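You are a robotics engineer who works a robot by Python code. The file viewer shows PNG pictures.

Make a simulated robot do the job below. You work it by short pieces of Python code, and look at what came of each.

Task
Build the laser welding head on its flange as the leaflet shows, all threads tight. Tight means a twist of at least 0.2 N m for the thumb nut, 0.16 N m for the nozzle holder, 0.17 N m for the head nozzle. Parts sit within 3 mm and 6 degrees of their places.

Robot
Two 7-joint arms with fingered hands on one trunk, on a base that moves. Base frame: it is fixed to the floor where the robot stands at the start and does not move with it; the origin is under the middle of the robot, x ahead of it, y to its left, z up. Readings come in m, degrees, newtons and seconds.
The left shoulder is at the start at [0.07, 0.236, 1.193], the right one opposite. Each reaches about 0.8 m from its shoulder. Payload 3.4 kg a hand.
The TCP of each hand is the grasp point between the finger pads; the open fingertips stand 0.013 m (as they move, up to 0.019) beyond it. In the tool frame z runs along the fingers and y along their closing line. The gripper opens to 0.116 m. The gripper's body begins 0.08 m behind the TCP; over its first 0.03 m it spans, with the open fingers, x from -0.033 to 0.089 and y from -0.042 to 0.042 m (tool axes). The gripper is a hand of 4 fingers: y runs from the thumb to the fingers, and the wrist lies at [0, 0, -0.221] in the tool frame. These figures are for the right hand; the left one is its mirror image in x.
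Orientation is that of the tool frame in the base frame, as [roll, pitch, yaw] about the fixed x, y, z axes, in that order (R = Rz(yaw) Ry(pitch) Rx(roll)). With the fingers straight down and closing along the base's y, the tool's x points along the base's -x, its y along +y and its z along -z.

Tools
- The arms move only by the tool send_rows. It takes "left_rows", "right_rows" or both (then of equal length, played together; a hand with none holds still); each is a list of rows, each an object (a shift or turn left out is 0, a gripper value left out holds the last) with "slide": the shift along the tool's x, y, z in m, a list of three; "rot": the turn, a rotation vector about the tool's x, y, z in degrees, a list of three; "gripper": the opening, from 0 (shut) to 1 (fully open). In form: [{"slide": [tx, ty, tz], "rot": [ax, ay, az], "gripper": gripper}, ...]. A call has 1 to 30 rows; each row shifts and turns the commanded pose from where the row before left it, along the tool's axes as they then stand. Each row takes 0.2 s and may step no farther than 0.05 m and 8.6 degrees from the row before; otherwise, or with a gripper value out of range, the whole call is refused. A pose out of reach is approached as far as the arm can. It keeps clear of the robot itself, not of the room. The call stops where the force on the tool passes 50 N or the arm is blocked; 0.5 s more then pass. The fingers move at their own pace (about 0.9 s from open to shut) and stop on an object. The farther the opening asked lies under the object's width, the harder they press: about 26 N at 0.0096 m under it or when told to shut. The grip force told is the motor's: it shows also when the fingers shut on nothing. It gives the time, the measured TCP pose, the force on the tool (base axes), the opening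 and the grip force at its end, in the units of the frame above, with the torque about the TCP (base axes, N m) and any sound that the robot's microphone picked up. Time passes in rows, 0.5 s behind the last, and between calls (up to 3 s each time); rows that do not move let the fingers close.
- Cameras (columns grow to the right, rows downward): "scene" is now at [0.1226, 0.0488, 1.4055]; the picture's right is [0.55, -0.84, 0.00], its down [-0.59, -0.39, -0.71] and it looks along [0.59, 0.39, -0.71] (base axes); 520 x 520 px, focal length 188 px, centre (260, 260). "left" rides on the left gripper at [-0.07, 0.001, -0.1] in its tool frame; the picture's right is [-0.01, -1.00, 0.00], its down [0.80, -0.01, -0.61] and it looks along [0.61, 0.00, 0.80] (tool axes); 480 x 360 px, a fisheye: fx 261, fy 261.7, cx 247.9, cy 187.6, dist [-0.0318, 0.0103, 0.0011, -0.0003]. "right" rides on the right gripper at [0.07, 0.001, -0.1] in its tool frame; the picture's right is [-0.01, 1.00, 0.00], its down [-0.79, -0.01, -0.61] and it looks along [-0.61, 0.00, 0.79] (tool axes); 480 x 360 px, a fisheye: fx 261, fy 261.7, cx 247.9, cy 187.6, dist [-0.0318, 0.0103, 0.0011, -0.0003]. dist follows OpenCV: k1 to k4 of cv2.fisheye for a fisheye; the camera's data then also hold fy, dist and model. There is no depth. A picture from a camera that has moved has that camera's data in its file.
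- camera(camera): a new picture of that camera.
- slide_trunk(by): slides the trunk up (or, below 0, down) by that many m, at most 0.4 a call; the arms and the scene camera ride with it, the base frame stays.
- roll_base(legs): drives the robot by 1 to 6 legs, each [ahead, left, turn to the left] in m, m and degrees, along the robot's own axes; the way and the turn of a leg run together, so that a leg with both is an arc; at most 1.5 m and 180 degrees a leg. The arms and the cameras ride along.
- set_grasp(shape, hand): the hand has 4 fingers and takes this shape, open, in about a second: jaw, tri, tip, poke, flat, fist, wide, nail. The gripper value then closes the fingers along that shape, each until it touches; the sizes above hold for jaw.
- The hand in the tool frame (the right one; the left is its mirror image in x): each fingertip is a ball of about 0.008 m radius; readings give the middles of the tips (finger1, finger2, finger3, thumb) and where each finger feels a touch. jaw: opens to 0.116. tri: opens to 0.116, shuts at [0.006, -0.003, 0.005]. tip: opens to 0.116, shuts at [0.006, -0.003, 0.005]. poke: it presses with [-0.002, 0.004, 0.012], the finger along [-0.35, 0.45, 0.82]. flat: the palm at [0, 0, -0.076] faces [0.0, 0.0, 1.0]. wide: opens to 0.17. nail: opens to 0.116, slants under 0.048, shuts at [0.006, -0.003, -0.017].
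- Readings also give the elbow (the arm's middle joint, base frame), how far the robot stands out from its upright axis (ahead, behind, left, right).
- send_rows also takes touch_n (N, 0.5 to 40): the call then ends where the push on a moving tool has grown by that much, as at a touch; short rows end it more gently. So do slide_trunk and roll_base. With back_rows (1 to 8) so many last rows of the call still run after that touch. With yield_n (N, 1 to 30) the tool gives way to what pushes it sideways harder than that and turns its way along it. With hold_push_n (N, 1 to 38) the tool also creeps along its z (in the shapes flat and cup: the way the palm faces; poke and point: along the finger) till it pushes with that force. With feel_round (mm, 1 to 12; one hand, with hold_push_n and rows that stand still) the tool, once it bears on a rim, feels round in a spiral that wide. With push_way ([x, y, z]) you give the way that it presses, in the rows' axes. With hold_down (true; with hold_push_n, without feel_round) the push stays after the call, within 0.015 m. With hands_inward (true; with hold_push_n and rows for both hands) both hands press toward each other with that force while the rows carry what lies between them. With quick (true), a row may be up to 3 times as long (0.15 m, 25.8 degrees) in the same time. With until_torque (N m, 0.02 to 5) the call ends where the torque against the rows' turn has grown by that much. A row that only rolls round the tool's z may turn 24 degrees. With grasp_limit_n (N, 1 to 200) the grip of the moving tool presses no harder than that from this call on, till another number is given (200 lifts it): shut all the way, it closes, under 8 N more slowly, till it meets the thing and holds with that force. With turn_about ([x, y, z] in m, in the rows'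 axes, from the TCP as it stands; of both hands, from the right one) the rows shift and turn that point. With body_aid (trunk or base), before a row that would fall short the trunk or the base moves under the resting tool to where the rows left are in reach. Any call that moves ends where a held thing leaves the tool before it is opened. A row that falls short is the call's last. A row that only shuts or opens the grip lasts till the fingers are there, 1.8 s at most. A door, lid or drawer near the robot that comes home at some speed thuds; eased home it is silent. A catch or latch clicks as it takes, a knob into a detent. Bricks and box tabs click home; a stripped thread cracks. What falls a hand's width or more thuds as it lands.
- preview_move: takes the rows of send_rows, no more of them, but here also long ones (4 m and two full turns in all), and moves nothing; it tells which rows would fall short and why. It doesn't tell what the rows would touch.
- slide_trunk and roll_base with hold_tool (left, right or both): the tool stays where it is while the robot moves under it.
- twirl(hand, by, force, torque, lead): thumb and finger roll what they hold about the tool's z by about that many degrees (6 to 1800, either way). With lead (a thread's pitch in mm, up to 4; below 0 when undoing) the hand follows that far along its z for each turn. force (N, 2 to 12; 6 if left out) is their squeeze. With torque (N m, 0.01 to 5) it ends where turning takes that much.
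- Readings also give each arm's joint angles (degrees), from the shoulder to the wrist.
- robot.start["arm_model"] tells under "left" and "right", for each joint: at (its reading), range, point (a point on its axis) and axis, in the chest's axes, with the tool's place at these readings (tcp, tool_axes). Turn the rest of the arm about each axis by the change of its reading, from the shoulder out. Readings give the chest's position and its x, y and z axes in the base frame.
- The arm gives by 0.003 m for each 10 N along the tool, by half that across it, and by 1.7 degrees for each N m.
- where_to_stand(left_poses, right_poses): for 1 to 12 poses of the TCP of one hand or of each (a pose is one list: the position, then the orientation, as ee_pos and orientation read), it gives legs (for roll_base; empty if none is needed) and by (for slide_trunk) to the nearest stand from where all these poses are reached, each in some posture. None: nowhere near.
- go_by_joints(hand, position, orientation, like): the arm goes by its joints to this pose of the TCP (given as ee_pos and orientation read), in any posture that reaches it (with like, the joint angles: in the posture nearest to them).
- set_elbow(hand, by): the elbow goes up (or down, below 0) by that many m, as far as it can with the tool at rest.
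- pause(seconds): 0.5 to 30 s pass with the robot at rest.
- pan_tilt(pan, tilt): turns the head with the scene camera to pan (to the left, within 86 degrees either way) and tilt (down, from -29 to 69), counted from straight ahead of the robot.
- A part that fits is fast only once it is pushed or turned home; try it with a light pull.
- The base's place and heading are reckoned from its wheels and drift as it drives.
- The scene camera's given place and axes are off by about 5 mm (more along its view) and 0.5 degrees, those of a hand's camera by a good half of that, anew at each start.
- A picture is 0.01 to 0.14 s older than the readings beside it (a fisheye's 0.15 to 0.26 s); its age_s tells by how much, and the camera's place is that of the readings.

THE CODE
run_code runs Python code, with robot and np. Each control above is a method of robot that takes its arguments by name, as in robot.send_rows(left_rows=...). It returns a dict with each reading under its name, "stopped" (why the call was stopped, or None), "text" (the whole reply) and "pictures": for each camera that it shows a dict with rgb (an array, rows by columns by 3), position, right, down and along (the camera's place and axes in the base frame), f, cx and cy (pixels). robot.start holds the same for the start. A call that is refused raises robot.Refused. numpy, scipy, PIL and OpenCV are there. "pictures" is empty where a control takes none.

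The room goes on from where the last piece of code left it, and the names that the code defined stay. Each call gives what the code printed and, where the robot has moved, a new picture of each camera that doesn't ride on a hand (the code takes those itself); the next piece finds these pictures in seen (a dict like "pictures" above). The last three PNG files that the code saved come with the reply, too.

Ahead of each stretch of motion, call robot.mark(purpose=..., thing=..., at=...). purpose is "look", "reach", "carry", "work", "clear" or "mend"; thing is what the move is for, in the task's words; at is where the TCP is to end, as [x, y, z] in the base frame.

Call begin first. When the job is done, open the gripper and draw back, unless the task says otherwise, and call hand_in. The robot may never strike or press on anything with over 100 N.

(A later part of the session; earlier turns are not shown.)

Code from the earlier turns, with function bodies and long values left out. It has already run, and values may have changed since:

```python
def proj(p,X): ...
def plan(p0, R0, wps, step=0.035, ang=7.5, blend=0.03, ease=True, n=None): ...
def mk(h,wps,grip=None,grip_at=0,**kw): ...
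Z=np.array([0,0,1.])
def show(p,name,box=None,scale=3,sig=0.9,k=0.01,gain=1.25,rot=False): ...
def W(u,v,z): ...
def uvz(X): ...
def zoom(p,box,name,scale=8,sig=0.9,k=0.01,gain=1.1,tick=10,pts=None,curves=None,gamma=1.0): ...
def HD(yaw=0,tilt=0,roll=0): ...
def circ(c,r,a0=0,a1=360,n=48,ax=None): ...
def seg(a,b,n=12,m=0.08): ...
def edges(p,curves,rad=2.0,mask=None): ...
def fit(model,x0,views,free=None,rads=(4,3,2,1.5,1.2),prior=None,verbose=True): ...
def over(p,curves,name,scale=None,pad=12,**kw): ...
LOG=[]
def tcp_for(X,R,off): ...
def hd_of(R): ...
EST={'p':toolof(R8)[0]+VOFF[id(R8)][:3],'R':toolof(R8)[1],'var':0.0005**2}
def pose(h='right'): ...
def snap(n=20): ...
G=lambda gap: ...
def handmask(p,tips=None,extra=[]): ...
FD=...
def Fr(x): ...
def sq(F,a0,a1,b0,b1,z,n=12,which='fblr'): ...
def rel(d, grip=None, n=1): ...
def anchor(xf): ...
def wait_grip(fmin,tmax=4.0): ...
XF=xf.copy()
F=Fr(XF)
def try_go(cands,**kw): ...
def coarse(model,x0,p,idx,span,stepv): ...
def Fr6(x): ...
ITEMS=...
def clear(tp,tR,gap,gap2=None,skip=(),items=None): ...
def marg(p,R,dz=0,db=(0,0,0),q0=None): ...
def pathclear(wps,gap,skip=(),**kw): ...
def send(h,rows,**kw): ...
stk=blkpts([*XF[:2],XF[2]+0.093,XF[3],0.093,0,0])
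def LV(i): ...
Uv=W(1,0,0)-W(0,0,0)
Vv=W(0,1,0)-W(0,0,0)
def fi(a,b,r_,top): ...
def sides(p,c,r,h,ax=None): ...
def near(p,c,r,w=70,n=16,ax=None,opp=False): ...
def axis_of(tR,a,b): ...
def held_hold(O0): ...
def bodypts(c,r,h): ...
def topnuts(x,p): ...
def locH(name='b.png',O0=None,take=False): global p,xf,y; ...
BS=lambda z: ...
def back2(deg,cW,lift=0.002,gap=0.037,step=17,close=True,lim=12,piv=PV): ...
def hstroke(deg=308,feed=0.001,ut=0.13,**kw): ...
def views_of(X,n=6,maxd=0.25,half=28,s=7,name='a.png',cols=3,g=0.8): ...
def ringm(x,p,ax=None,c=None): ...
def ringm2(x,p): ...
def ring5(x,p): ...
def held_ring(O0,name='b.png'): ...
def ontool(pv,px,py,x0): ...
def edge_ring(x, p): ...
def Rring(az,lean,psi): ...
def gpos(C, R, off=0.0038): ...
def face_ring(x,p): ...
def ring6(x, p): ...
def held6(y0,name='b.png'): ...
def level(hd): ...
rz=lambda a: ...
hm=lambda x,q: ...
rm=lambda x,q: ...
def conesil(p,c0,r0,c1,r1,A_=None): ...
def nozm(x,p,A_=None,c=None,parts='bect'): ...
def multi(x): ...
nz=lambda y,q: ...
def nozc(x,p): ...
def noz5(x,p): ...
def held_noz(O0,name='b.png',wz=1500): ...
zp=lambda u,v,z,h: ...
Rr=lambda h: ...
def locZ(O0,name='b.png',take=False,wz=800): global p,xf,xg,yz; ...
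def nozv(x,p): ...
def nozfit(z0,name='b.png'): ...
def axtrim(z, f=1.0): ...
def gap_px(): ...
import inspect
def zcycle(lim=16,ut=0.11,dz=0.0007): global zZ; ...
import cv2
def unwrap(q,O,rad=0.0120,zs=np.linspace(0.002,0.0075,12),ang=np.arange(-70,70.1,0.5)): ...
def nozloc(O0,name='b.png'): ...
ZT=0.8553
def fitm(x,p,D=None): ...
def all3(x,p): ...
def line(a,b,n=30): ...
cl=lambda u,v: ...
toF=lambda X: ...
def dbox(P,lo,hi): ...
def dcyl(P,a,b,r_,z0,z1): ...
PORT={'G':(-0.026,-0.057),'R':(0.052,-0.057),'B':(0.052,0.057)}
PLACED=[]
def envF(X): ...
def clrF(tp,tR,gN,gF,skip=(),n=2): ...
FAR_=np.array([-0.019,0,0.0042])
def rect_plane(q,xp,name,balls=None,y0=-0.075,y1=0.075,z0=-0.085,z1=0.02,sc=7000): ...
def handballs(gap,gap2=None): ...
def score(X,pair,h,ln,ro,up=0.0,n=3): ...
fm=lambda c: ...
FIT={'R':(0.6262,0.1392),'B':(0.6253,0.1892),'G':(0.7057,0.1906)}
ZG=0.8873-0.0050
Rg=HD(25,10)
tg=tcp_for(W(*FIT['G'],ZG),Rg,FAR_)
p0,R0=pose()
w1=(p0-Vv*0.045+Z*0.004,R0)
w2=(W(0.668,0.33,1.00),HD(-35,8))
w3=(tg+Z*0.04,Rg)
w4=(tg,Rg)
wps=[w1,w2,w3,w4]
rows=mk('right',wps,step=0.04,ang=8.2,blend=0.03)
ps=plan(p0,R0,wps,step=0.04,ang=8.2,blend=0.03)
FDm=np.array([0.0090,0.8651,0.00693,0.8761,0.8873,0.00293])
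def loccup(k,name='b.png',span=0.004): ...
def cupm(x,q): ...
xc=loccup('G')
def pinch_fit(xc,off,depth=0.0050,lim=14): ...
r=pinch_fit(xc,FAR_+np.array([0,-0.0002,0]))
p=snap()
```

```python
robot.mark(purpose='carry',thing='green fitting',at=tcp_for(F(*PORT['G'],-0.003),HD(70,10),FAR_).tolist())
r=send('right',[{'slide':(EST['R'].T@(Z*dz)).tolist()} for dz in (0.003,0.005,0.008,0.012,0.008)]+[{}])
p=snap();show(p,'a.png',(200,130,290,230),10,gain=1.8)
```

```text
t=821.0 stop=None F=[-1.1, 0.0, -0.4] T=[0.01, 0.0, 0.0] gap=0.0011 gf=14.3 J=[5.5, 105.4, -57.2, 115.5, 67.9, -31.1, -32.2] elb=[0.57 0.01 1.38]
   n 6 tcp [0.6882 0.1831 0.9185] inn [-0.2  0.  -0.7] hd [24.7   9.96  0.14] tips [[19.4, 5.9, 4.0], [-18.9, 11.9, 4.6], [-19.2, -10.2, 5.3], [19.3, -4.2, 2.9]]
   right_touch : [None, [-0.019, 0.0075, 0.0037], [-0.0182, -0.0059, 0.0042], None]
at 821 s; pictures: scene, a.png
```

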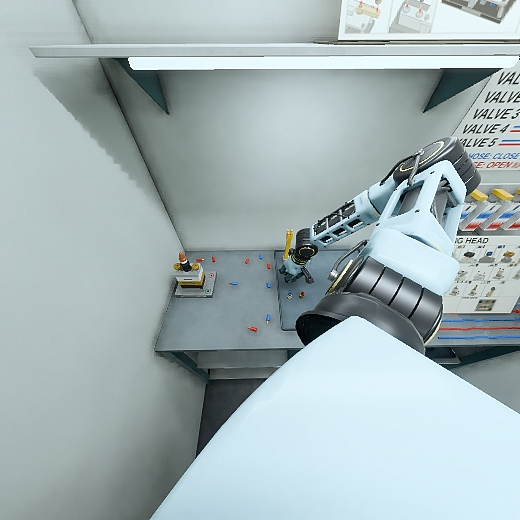

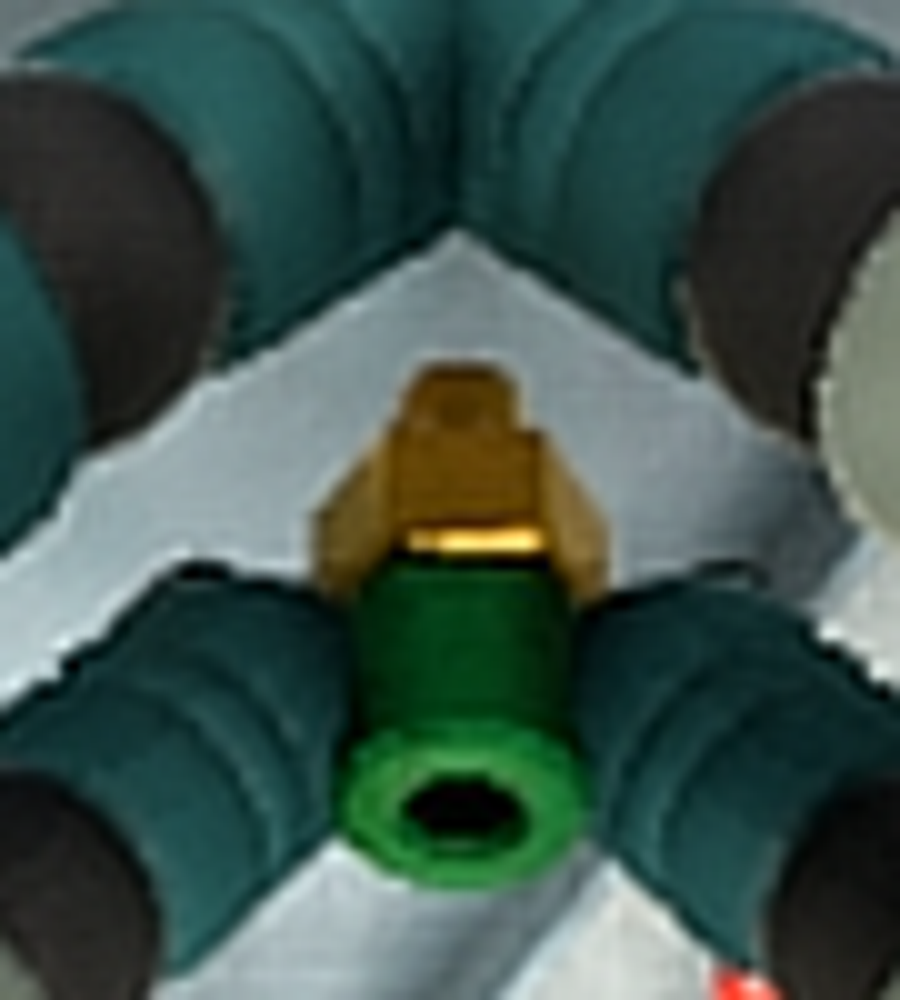

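```python
def hexp(q,c,A,rh,za,zb,ph):
    # visible lower edges and the two outer upright edges of a hex between depths za (top) and zb below c
    cs=[c+rh*(np.cos(a)*A[:,0]+np.sin(a)*A[:,1]) for a in np.radians(ph+60*np.arange(6))];o=[];cam=np.array(q['position'])
    vis=[np.dot((cs[i]+cs[(i+1)%6])/2-c,cam-(cs[i]+cs[(i+1)%6])/2)>0.00003 for i in range(6)]
    return cs,vis
HX={}
def fitg(c,A,q,D,ph,stem=True,key=None):
    # c: centre of the top, A: axes with z up; D: rb,hb,rh,hh,rs,L
    rb,hb,rh,hh,rs,L=D;z=A[:,2]
    o=[circ(c,rb,n=28,ax=A),circ(c,0.0033,n=14,ax=A)]+near(q,c-z*hb,rb-0.0003,45,8,ax=A)
    cs,vis=hexp(q,c,A,rh,hb,hh,ph)
    if key is not None: vis=HX.setdefault(key,vis)
    for i in range(6):
        if vis[i]:o.append(np.linspace(cs[i],cs[(i+1)%6],9)[1:-1]-z*hh)
        if vis[i]!=vis[i-1]:o.append(np.linspace(cs[i]-z*(hb+0.003),cs[i]-z*(hh-0.001),5))
    if stem:o+=near(q,c-z*(L-0.0007),rs,60,9,ax=A)
    return o
q=LV(len(LOG)-3);q.pop('mask',None);A0=np.array([Uv,Vv,Z]).T
def m0(x,q):return fitg(W(x[0],x[1],x[2]),A0,q,[x[3],x[4],x[5],x[6],0.0035,0.03],x[7],stem=False,key='c')
best=None
for ph in range(0,60,5):
    HX.clear();x0=np.array([xc[0],xc[1],0.8873+xc[2],0.00693,0.0112,0.0087,0.021,ph]);E=edges(q,m0(x0,q),1.2,None);sc_=(E[2]>0.3).mean()-np.abs(((proj(q,np.vstack(m0(x0,q)))-E[0])*E[1]).sum(1)).mean()
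    if best is None or sc_>best[0]:best=(sc_,ph)
HX.clear();x0[7]=best[1];x1=fit(m0,x0,[q],free=[3,4,5,6,7],rads=(2,1.5,1.2));print(best,(x1[:7]*1e3).round(2),x1[7].round(1))
over(q,m0(x1,q),'b.png',pad=10)
```

```text
  med|res| 0.2 n 75 / 81
(np.float64(0.37899500429848837), 45) [705.91 190.65 886.6    7.02  12.01   8.45  21.74] 52.5
at 821 s; pictures: b.png
```

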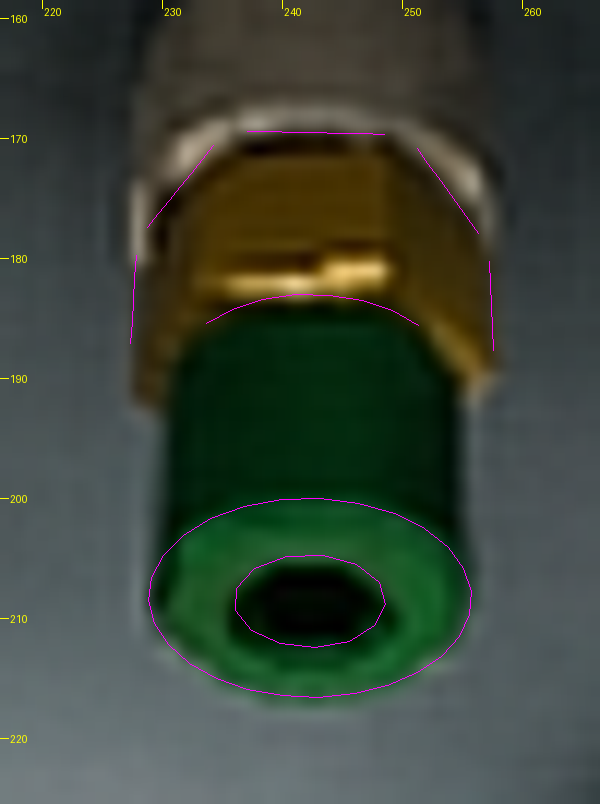

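```python
DG=[0.0070,0.0112,0.00845,0.0205,0.0037,0.030]
def heldm(x,q,D=None):
    A=axis_of(q['tR'],x[3],x[4]);D=list(DG if D is None else D)
    if len(x)>6:D[4]=x[6];D[5]=x[7]
    return fitg(q['tp']+q['tR']@x[:3],A,q,D,x[5],key='h')
A=axis_of(p['tR'],10,0);print(uvz(A[:,2]),uvz(axis_of(p['tR'],-10,0)[:,2]),uvz(A[:,0]))
```

```text
[0.15776255 0.07255803 0.98480775] [-0.15776255 -0.07255803  0.98480775] [ 0.89471587  0.41149704 -0.17364818]
at 821 s; pictures: none, as the robot has not moved
```

```python
p.pop('mask',None);HX.clear()
x0=np.array([-0.0193,0.0003,-0.0008,0,0,30,0.0037,0.030])
x0=coarse(heldm,x0,p,[0,1,3,4],[0.0012,0.0012,4,3],[0.0003,0.0003,1,1])
y=fit(heldm,x0,[p],rads=(2,1.5,1.2),prior=lambda x:np.array([(x[2]+0.0008)*1500]));print((y[:3]*1e3).round(2),y[3:6].round(1),(y[6:]*1e3).round(2))
over(p,heldm(y,p),'b.png',pad=10)
# the same for the picture taken while it still stood in the cup
q=LV(len(LOG)-2);q.pop('mask',None)
mm=lambda x,q:fitg(q['tp']+q['tR']@x[:3],axis_of(q['tR'],x[3],x[4]),q,DG,x[5],stem=False,key='h')
y2=fit(mm,y[:6],[q],rads=(2,1.5,1.2),prior=lambda x:np.array([(x[2]+0.0008)*1500]));print((y2[:3]*1e3).round(2),y2[3:6].round(1))
over(q,mm(y2,q),'c.png',pad=10)
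```

```text
med|res| 0.14 n 75 / 90
[-19.55   0.71  -0.8 ] [-0.3 -0.  27.1] [ 3.48 30.95]
  med|res| 0.25 n 60 / 81
[-19.43   0.55  -0.85] [ 1.6  0.  29.9]
at 821 s; pictures: b.png, c.png
```

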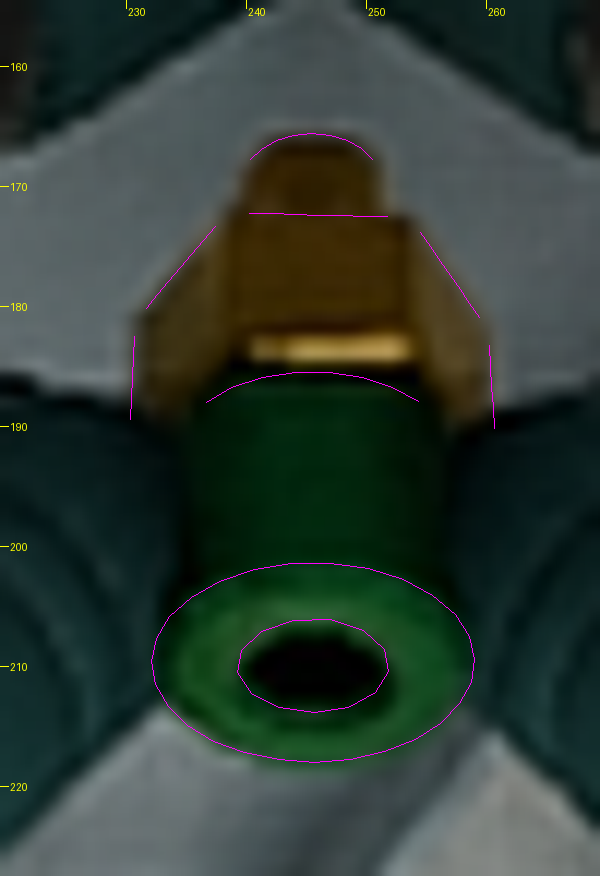

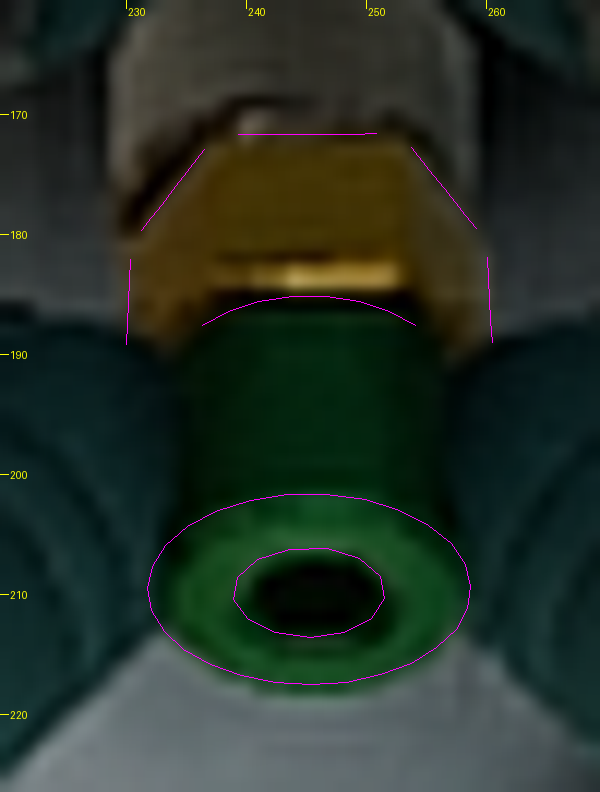

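```python
DG[4]=0.0035;DG[5]=0.0310;yh=y[:6].copy()
Rp=HD(70,10);tp_=tcp_for(F(*PORT['G'],-0.020+0.006+DG[5]),Rp,yh[:3])
wps=[(tp_-Vv*0.07-Uv*0.01+Z*0.022,Rp),(tp_,Rp)]
ps=plan(*pose(),wps,step=0.03)
print(len(ps),[ (fm(clrF(a,b,0.0,0.008))[0]) for a,b in ps[-6:]],pathclear(wps,0.008,skip=('fitG',),step=0.03))
r=try_go([wps],step=0.03)
p=snap();show(p,'a.png',None,2)
```

```text
13 [('table', 55.2), ('table', 55.5), ('fplate', 50.6), ('fplate', 32.7), ('stack', 14.2), ('stack', 5.8)] ('plate', np.float64(7.3))
path 0 13
t=824.6 stop=None F=[0.0, 0.2, -0.2] T=[-0.02, 0.0, 0.0] gap=0.0011 gf=13.5 J=[35.0, 42.7, -50.4, 88.5, 50.5, -75.7, -76.0] elb=[0.57 0.17 1.16]
   n 15 tcp [0.641  0.5019 0.9039] inn [-0.2  1.1  0.1] hd [ 7.006e+01  1.000e+01 -1.000e-02] tips [[19.4, 5.9, 4.0], [-18.9, 11.9, 4.6], [-19.2, -10.2, 5.3], [19.3, -4.2, 2.9]]
   left_mean force : [-0.16, 0.1, -0.46]
   right_mean force : [0.53, 0.2, -0.38]
   right_touch : [None, [-0.0192, 0.0073, 0.0047], [-0.018, -0.0061, 0.0052], None]
at 825 s; pictures: scene, a.png
```

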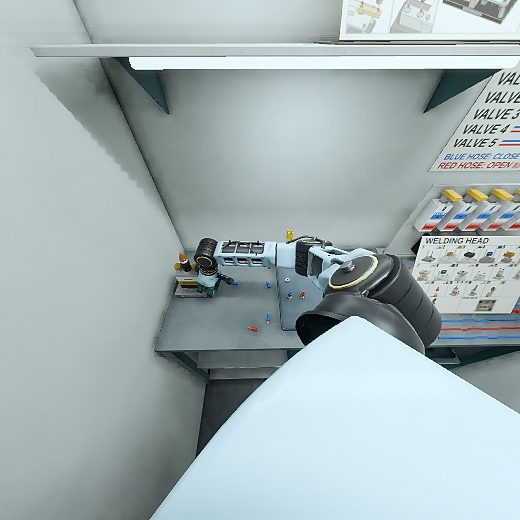

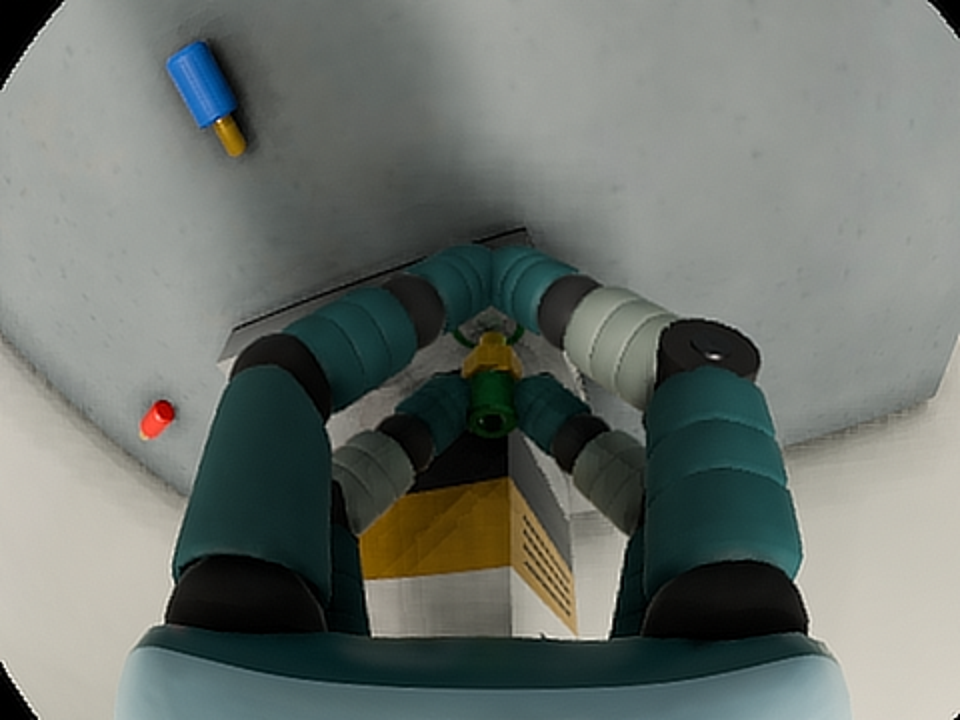

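```python
p=snap(40)
Xp=F(*PORT['G'],-0.020)
zoom(p,(215,140,278,222),'a.png',13,curves=[proj(p,c) for c in [circ(Xp,0.0118),circ(Xp,0.0042)]+heldm(yh,p)],**({'gain':2} if 'gain' in inspect.signature(zoom).parameters else {}))
show(p,'b.png',(215,140,278,222),13,gain=2.2)
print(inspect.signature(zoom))
```

```text
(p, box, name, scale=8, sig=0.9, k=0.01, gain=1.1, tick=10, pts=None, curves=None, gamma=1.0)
at 825 s; pictures: a.png, b.png
```

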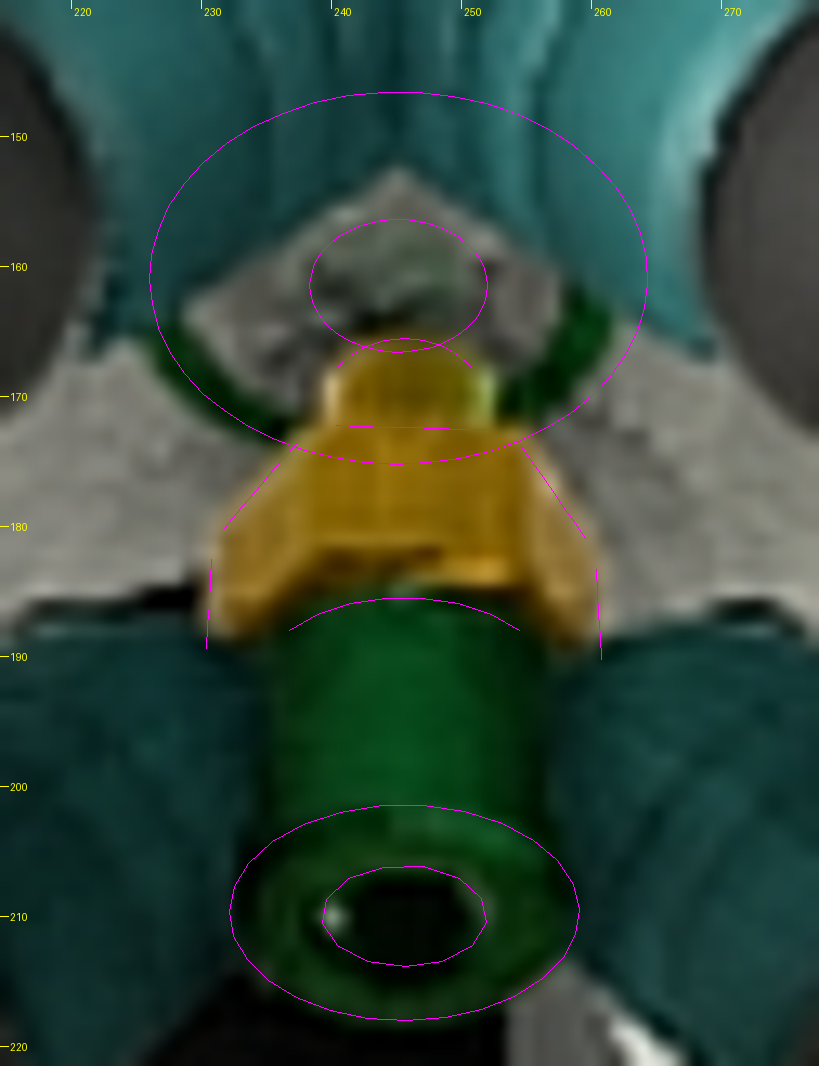

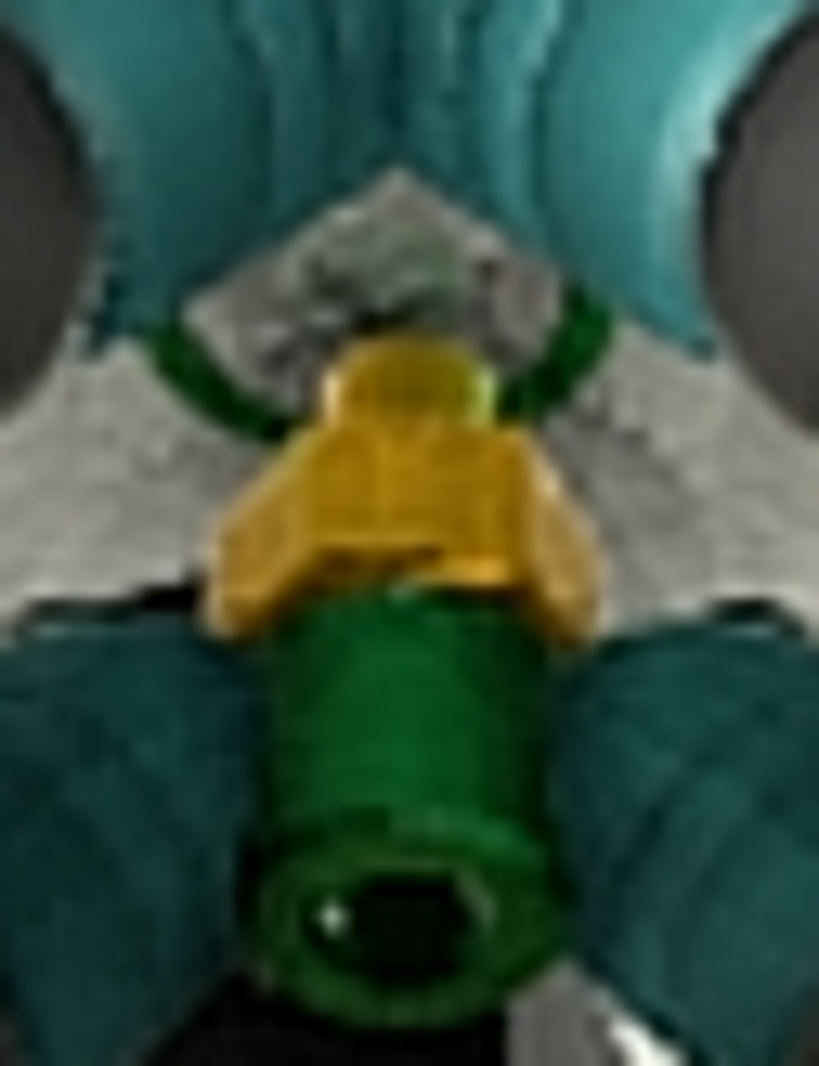

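```python
def portm(x,q,k,extra=True):
    Fx=Fr(np.array([*x[:3],XF[3]]));c=Fx(*PORT[k],-0.020)
    o=[circ(c,0.0118,n=60),circ(c,0.0093,n=50)]
    if extra:
        o+=sq(Fx,FD['pf'],FD['pb'],-FD['pw'],FD['pw'],FD['pz'],60)
    return o
def heldmask(q,y):
    A=axis_of(q['tR'],y[3],y[4]);c=q['tp']+q['tR']@y[:3];z=A[:,2]
    return [np.vstack([circ(c,0.0072,ax=A),circ(c-z*0.0112,0.0072,ax=A)]),np.vstack([circ(c-z*0.0112,0.0085,ax=A),circ(c-z*0.0205,0.0085,ax=A)]),np.vstack([circ(c-z*0.0205,0.0038,ax=A),circ(c-z*0.031,0.0036,ax=A)])]
def tealmask(q):
    f=cv2.GaussianBlur(q['f32'].astype(np.float32),(0,0),0.7);r_,g_,b_=f[...,0],f[...,1],f[...,2]
    return (b_>r_*1.35+3)&(g_>r_*1.35+3)&(np.abs(g_-b_)<0.25*g_+3)
def portmask(q,y):
    m=np.zeros((360,480),np.uint8)
    for pts in heldmask(q,y)+[stk]: cv2.fillConvexPoly(m,cv2.convexHull(proj(q,pts).round().astype(np.int32)),1)
    hm=handmask(q);core=cv2.erode(hm.astype(np.uint8),np.ones((9,9),np.uint8))>0
    yy,xx=np.mgrid[:360,:480];mid=(np.abs(xx-245)<32)
    m=cv2.dilate((m>0).astype(np.uint8)|(tealmask(q)&hm).astype(np.uint8),np.ones((3,3),np.uint8))>0
    return m|core|(hm&~mid)
p['mask']=portmask(p,yh)
mm=lambda x,q:portm(x,q,'G')
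x=coarse(mm,XF[:3],p,[0,1],[0.003,0.003],[0.0003]*2);x=fit(mm,x,[p],free=[0,1],rads=(1.5,1.2,1.0));print((x-XF[:3])*1e3)
x3=fit(mm,x,[p],free=[0,1,2],rads=(1.5,1.2,1.0));print((x3-XF[:3])*1e3)
mr=lambda x,q:portm(x,q,'G',False);xr=fit(mr,x,[p],free=[0,1],rads=(1.5,1.2,1.0));print('ring only',(xr-XF[:3])*1e3)
zoom(p,(215,140,278,190),'a.png',13,curves=[proj(p,c) for c in mm(x,p)],gain=2)
Fx=Fr(np.array([*x[:3],XF[3]]))
zoom(p,(100,100,320,320),'b.png',4,curves=[proj(p,c) for c in mm(x,p)+[seg(Fx(-.027,b,0.0),Fx(-.027,b,0.093)) for b in (-.042,.042)]],gain=1.6)
```

```text
med|res| 0.14 n 32 / 350
[ 1.13568202 -0.44689189  0.        ]
  med|res| 0.14 n 32 / 350
[ 1.10529554 -0.53266726  0.08285597]
  med|res| 0.15 n 28 / 110
ring only [ 1.12699443 -0.45797284  0.        ]
at 825 s; pictures: a.png, b.png
```

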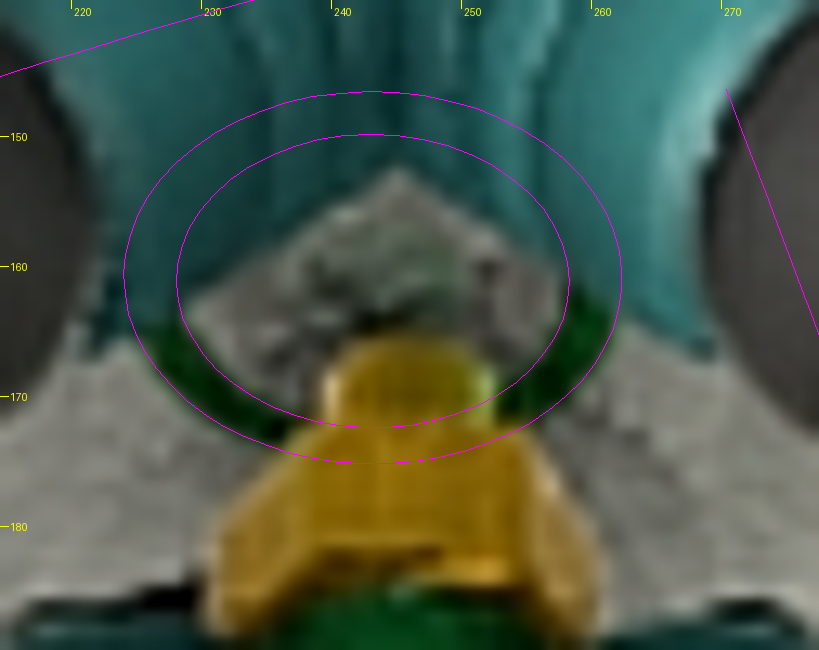

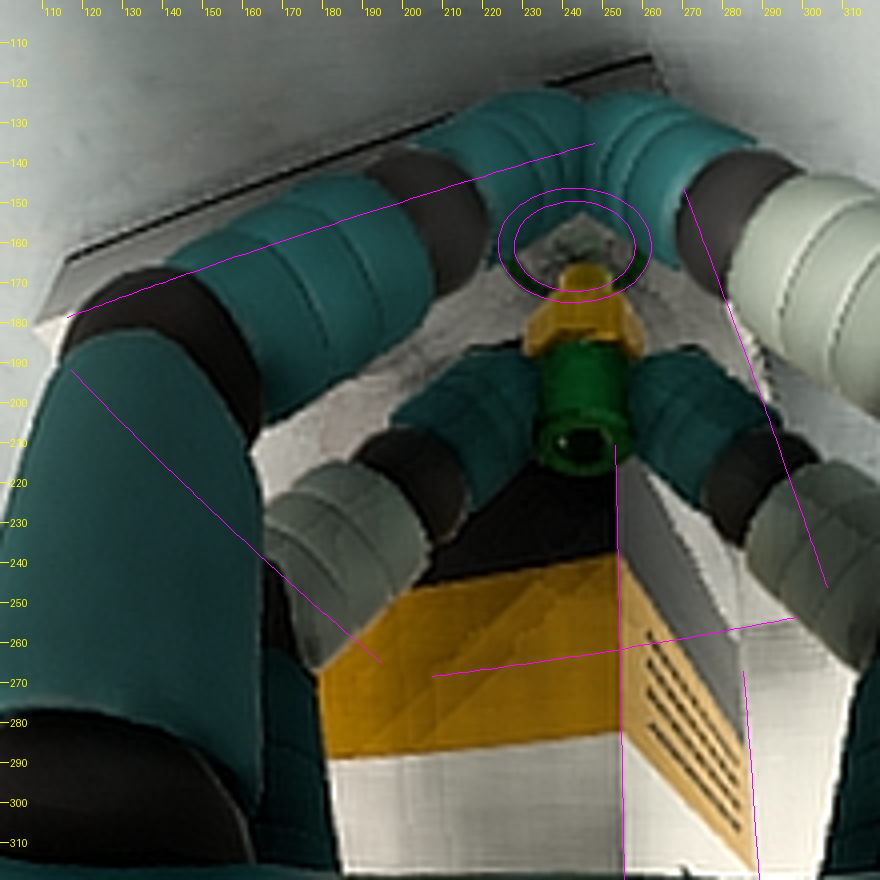

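```python
anchor(np.array([*x,XF[3]]))
def stemtip(y):
    tp,tR=pose();return tp+tR@y[:3]-axis_of(tR,y[3],y[4])[:,2]*DG[5]
d=F(*PORT['G'],-0.020)-stemtip(yh);print(uvz(d)*1e3);d[2]=-0.002
rows=rel(d)+[{}]+rel(-Z*0.0165,n=11)
r=send('right',rows,touch_n=4)
print('stem tip rel port',(toF(stemtip(yh))-np.array([*PORT['G'],-0.02]))*1e3)
p=snap();show(p,'a.png',(205,140,288,230),10,gain=2.0)
```

```text
anchor shift mm [-1.14  0.45  0.  ]
[ 1.18373269 -1.1335295  -6.03549577]
t=827.6 stop=None F=[0.2, 1.8, 2.9] T=[0.07, -0.02, 0.01] gap=0.0009 gf=14.3 J=[34.0, 41.9, -51.0, 85.9, 49.8, -73.1, -77.1] elb=[0.57 0.17 1.16]
   n 13 tcp [0.6412 0.5012 0.8854] inn [ 1.2 -0.3  0. ] hd [7.007e+01 1.008e+01 2.000e-02] tips [[19.3, 4.9, 3.4], [-18.8, 10.4, 4.0], [-18.8, -9.6, 4.4], [19.3, -2.7, 2.6]]
   right_touch : [None, [-0.0189, 0.0071, 0.0038], [-0.0192, -0.006, 0.0041], None]
stem tip rel port [  0.07694225  -0.02428656 -12.43592756]
at 828 s; pictures: scene, a.png
```

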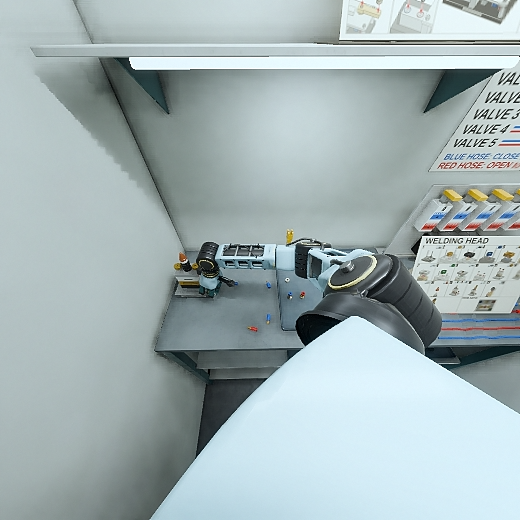

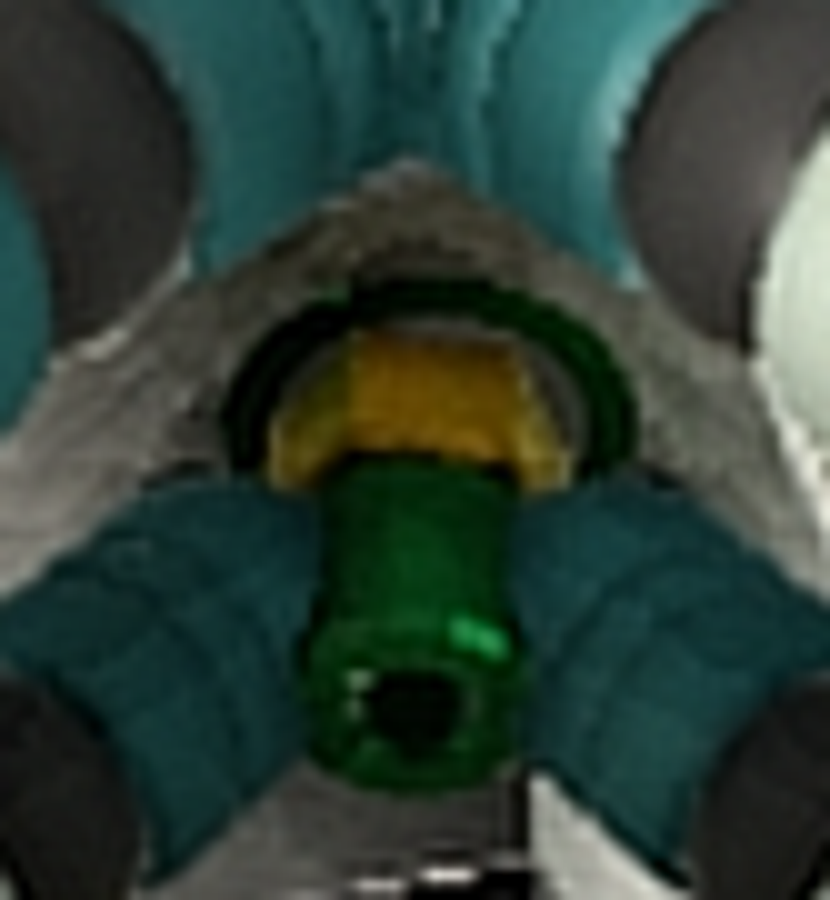

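```python
print([k for k in r if not k.startswith(('left','right'))])
p=snap(40)
def seatfit(k,y0,name='a.png',box=None):
    p.pop('mask',None);y0=coarse(heldm,y0,p,[0,1,3,4],[0.0015,0.0012,4,4],[0.0003,0.0003,1,1])
    hm=lambda x,q:fitg(q['tp']+q['tR']@x[:3],axis_of(q['tR'],x[3],x[4]),q,DG,x[5],stem=False,key='h')
    y=fit(hm,y0,[p],rads=(1.5,1.2),prior=lambda x:np.array([(x[2]-y0[2])*1500,x[3]*0.1,x[4]*0.1]))
    p['mask']=portmask(p,y);mr=lambda x,q:portm(x,q,k,False)
    x=coarse(mr,XF[:3],p,[0,1],[0.003,0.003],[0.0003]*2);x=fit(mr,x,[p],free=[0,1],rads=(1.5,1.2,1.0))
    c=Fr(np.array([*x,XF[3]]))(*PORT[k],-0.020);hb=p['tp']+p['tR']@y[:3]-axis_of(p['tR'],y[3],y[4])[:,2]*DG[3]
    print('held',(y[:3]*1e3).round(2),y[3:].round(1),'port shift',((x-XF[:3])*1e3).round(2),'hex bottom rel port (tool-heading axes)',(axis_of(p['tR'],0,0).T@(hb-c)*1e3).round(2))
    over(p,hm(y,p)+mr(x,p),name,pad=6,gain=2.0);return y,x
y,x=seatfit('G',yh)
```

```text
['stopped', 'text', 'time', 'trunk travel left (down, up)', 'robot x, y, heading', 'stands out', 'chest position', 'chest axes', 'head pan, tilt', 'pictures', 'short']
  med|res| 0.13 n 45 / 81
  med|res| 0.08 n 31 / 110
held [-18.76   0.56  -0.86] [ 0.3  2.1 28.7] port shift [-1.34 -0.73  0.  ] hex bottom rel port (tool-heading axes) [ 0.07 -0.46 -2.  ]
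at 828 s; pictures: a.png
```

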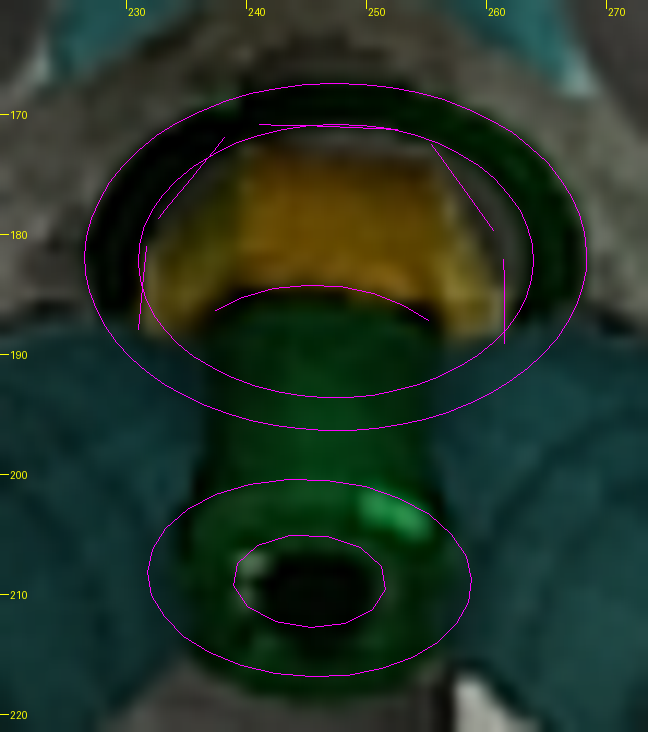

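```python
robot.mark(purpose='work',thing='green fitting',at=(EST['p']-Z*0.003).tolist())
r=send('right',rel(-Z*0.004,n=5)+[{},{}],touch_n=9,grasp_limit_n=20)
print([k for k in r if not k.startswith(('left','right'))], r['text'].split('\n')[-2:])
p=snap(40);show(p,'a.png',(205,140,288,230),10,gain=2.0)
```

```text
t=829.2 stop=None F=[0.8, 3.5, 9.2] T=[0.19, -0.03, -0.01] gap=0.0012 gf=19.3 J=[33.9, 41.7, -51.0, 85.6, 49.5, -72.5, -77.1] elb=[0.57 0.17 1.16]
   n 7 tcp [0.6413 0.5012 0.8817] inn [1.5 0.9 3.2] hd [70.08 10.53 -0.  ] tips [[19.3, 4.9, 3.4], [-18.8, 10.4, 4.0], [-19.9, -7.6, 4.3], [18.0, -2.8, 2.1]]
   left_mean force : [0.35, 0.04, 0.16]
   right_mean force : [0.36, 3.31, 9.33]
   right_touch : [None, [-0.0187, 0.0075, 0.0036], [-0.0182, -0.0044, 0.0038], None]
   heard : snap
['stopped', 'text', 'time', 'trunk travel left (down, up)', 'robot x, y, heading', 'stands out', 'chest position', 'chest axes', 'head pan, tilt', 'heard', 'pictures', 'short'] ['head pan, tilt: [-50.0, 50.0]', 'heard: snap']
at 829 s; pictures: scene, a.png
```

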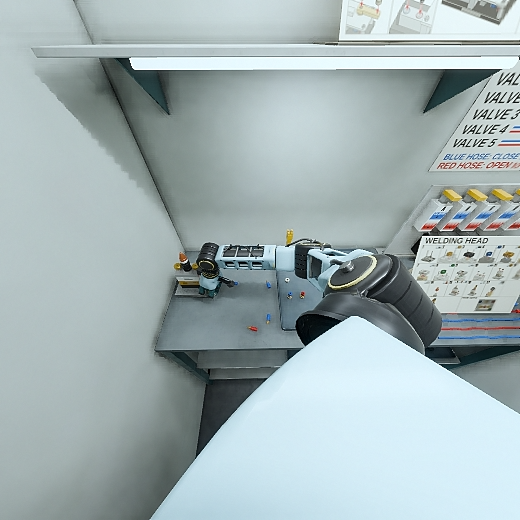

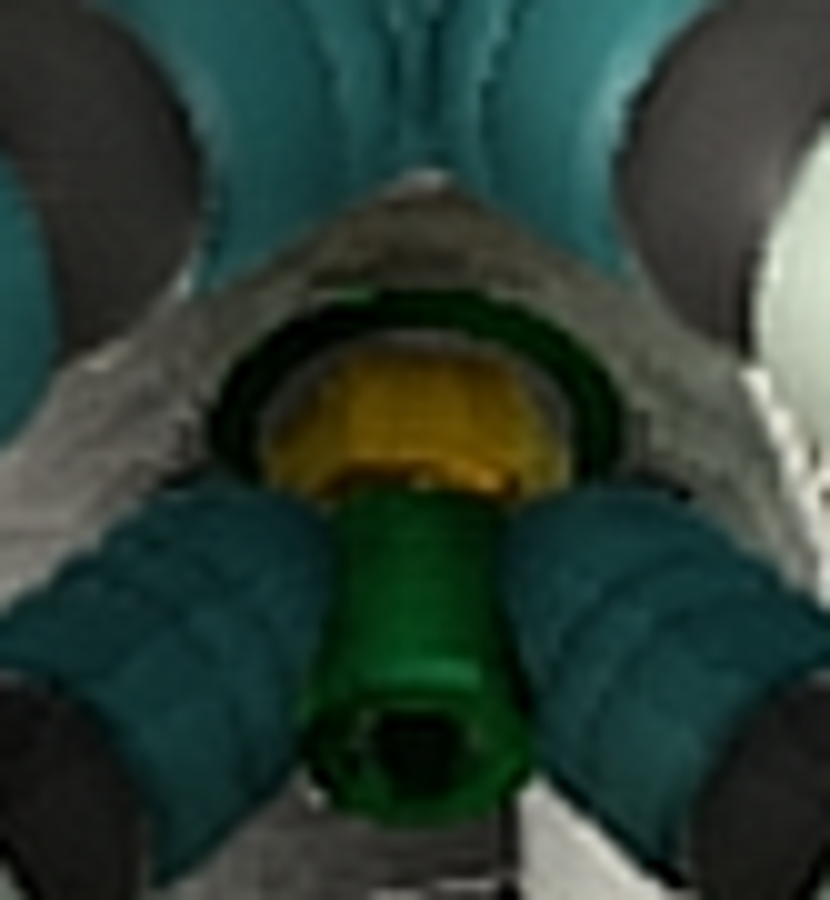

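```python
r=send('right',rel(Z*0.0062,n=3)+[{},{}])
p=snap(20);show(p,'a.png',(205,140,288,230),10,gain=2.0)
```

```text
t=830.3 stop=None F=[-0.1, 3.7, -1.2] T=[0.01, 0.02, 0.01] gap=0.0012 gf=19.7 J=[34.1, 41.9, -51.0, 86.1, 49.8, -73.2, -76.9] elb=[0.57 0.17 1.16]
   n 5 tcp [0.6413 0.5013 0.8877] inn [ 0.   0.2 -2.3] hd [7.008e+01 1.008e+01 4.000e-02] tips [[19.3, 4.9, 3.4], [-18.8, 10.4, 4.0], [-19.9, -7.6, 4.3], [18.0, -2.8, 2.1]]
   left_mean force : [0.34, -0.05, -0.04]
   right_mean force : [0.58, 3.3, 0.33]
   right_touch : [None, [-0.0195, 0.0077, 0.0039], [-0.0189, -0.0036, 0.0042], None]
at 830 s; pictures: scene, a.png
```

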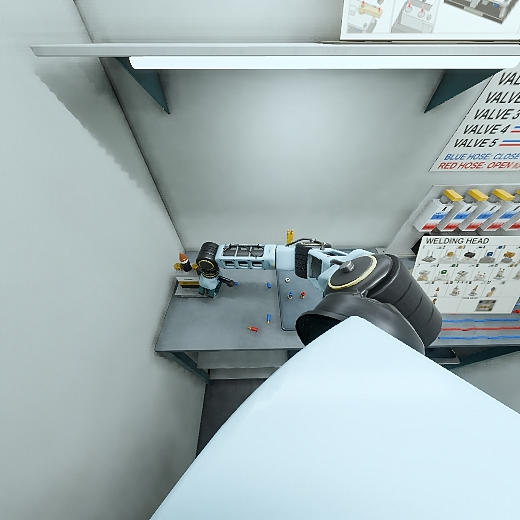

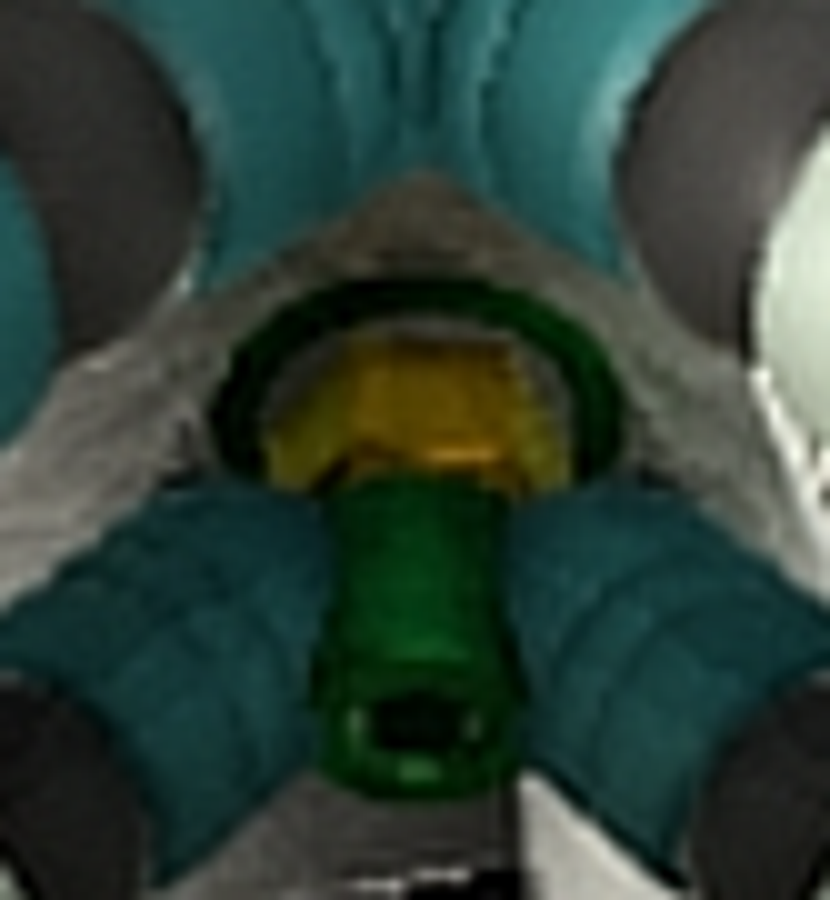

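```python
r=send('right',rel(Z*0.002,n=2)+[{},{}],touch_n=4)
p=snap(20);show(p,'a.png',(205,140,288,230),10,gain=2.0)
```

```text
t=831.3 stop=None F=[-0.2, 4.6, -4.1] T=[-0.08, 0.03, 0.01] gap=0.0012 gf=20.4 J=[34.1, 41.9, -51.0, 86.2, 49.8, -73.5, -76.9] elb=[0.57 0.17 1.16]
   n 4 tcp [0.6414 0.5012 0.8894] inn [ 1.1 -0.1 -3.1] hd [7.011e+01 1.002e+01 4.000e-02] tips [[19.3, 4.9, 3.4], [-18.8, 10.4, 4.0], [-19.9, -7.6, 4.3], [18.0, -2.8, 2.1]]
   left_mean force : [-0.29, -0.11, 0.37]
   right_mean force : [-0.6, 4.56, -4.05]
   right_touch : [None, [-0.019, 0.008, 0.0033], [-0.0192, -0.006, 0.0036], None]
at 831 s; pictures: scene, a.png
```

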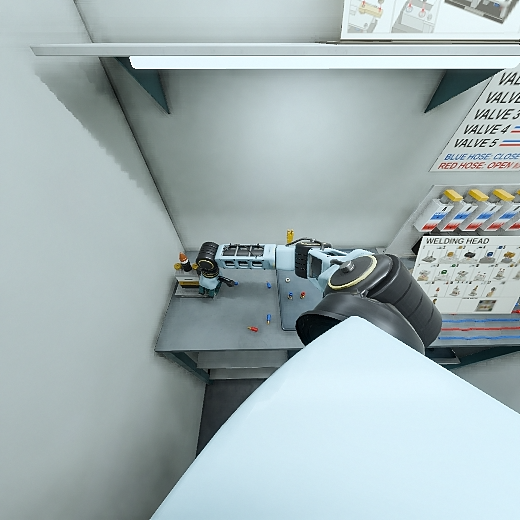

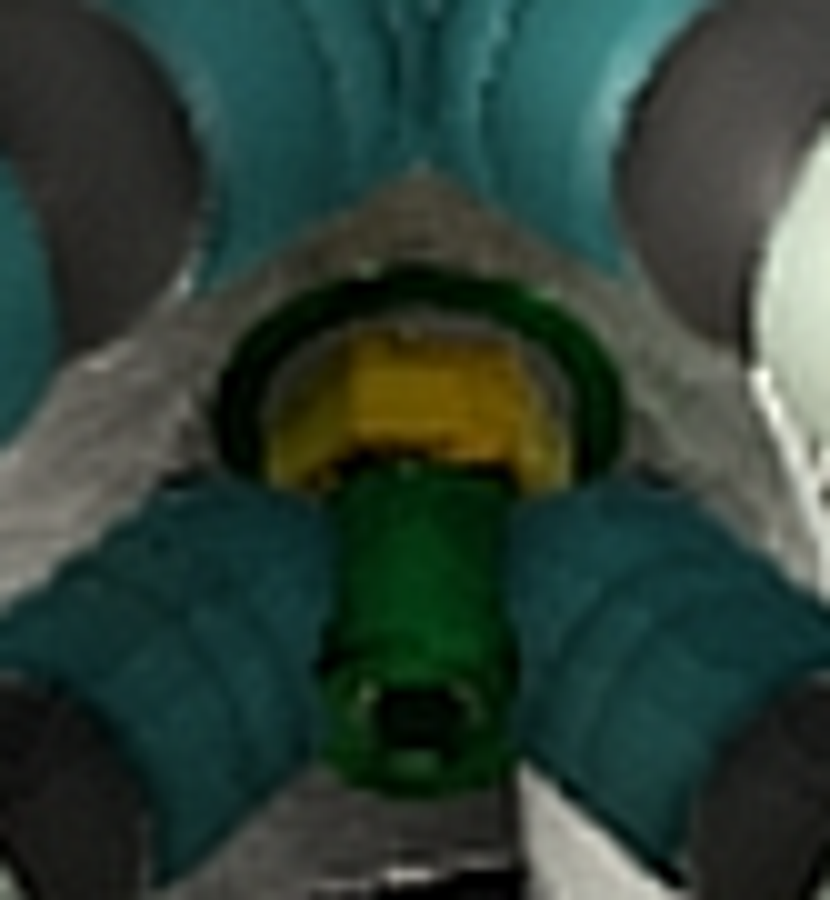

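```python
PLACED.append('G');ITEMS['fitG']=[(*FIT['G'],0.009,0.8655)];ITEMS['fitGp']=[fi(*PORT['G'],0.0075,0.002)]
for h,ln in ((90,10),(95,10),(100,10),(100,14),(105,12)):
    R=HD(h,ln);t=tcp_for(F(*PORT['R'],-0.004),R,FAR_);print(h,ln,fm(clrF(t,R,0.028,0.028,n=3)),marg(t,R))
p0,R0=pose();print(fm(clrF(p0,R0,0.03,0.03,n=3)))
Rg=HD(70,10);tg=tcp_for(W(*FIT['R'],ZG-0.0004),Rg,FAR_)
hv=R0@np.array([1.,0,0]);hv[2]=0;hv/=np.linalg.norm(hv)
wps=[(p0+hv*0.035+Z*0.02,R0),(W(0.63,0.30,0.935),Rg),(tg+Z*0.035,Rg),(tg,Rg)]
ps=plan(p0,R0,wps,step=0.035,blend=0.025)
for a,b in ps:print(np.round(uvz(a),3),fm(clear(a,b,0.03))[0],fm(clrF(a,b,0.03,0.03))[0])
rows=mk('right',wps,step=0.035,blend=0.025);print(robot.preview_move(right_rows=rows)['text'][:100])
```

```text
90 10 [('nuts', 6.7), ('stack', 6.8), ('fplate', 6.9)] (50, array([  52.,   42.,  -67.,   64.,   71.,  -65., -112.]))
95 10 [('fplate', 6.9), ('stack', 8.7), ('nuts', 10.8)] (50, array([  52.,   42.,  -68.,   62.,   73.,  -65., -119.]))
100 10 [('fplate', 6.9), ('stack', 10.6), ('nuts', 14.6)] (47, array([  53.,   42.,  -69.,   60.,   75.,  -65., -125.]))
100 14 [('fplate', 6.9), ('stack', 10.6), ('table', 15.8)] (45, array([  51.,   44.,  -66.,   62.,   76.,  -62., -127.]))
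105 12 [('fplate', 6.9), ('stack', 12.5), ('table', 17.1)] (39, array([  53.,   42.,  -68.,   59.,   77.,  -64., -133.]))
[('fitG', 5.8), ('fplate', 8.4), ('nuts', 10.7)]
[0.637 0.488 0.897] ('fitGp', 10.4) ('fitG', 9.9)
[0.63  0.459 0.91 ] ('fitGp', 34.1) ('fitG', 33.7)
[0.63  0.426 0.916] ('fitGp', 62.4) ('table', 46.3)
[0.63  0.392 0.921] ('fitGp', 93.8) ('table', 51.4)
[0.63  0.359 0.926] ('rimL', 100.3) ('table', 56.5)
[0.63  0.325 0.931] ('rimL', 75.0) ('table', 61.6)
[0.629 0.291 0.934] ('rimL', 55.6) ('table', 64.2)
[0.628 0.258 0.931] ('fitB', 44.4) ('table', 61.4)
[0.626 0.224 0.928] ('fitB', 25.0) ('table', 58.1)
[0.624 0.19  0.924] ('fitB', 26.4) ('table', 54.8)
[0.622 0.156 0.921] ('fitR', 17.3) ('table', 51.6)
[0.62  0.126 0.914] ('fitR', 20.0) ('table', 44.4)
[0.62  0.121 0.894] ('fitR', 7.8) ('table', 24.5)
[0.62  0.121 0.883] ('fitR', 7.2) ('table', 13.2)
every row is in reach
right fingertips at the last pose, as now bent (base frame): [[0.555, 0.274, 0
at 831 s; pictures: scene
```

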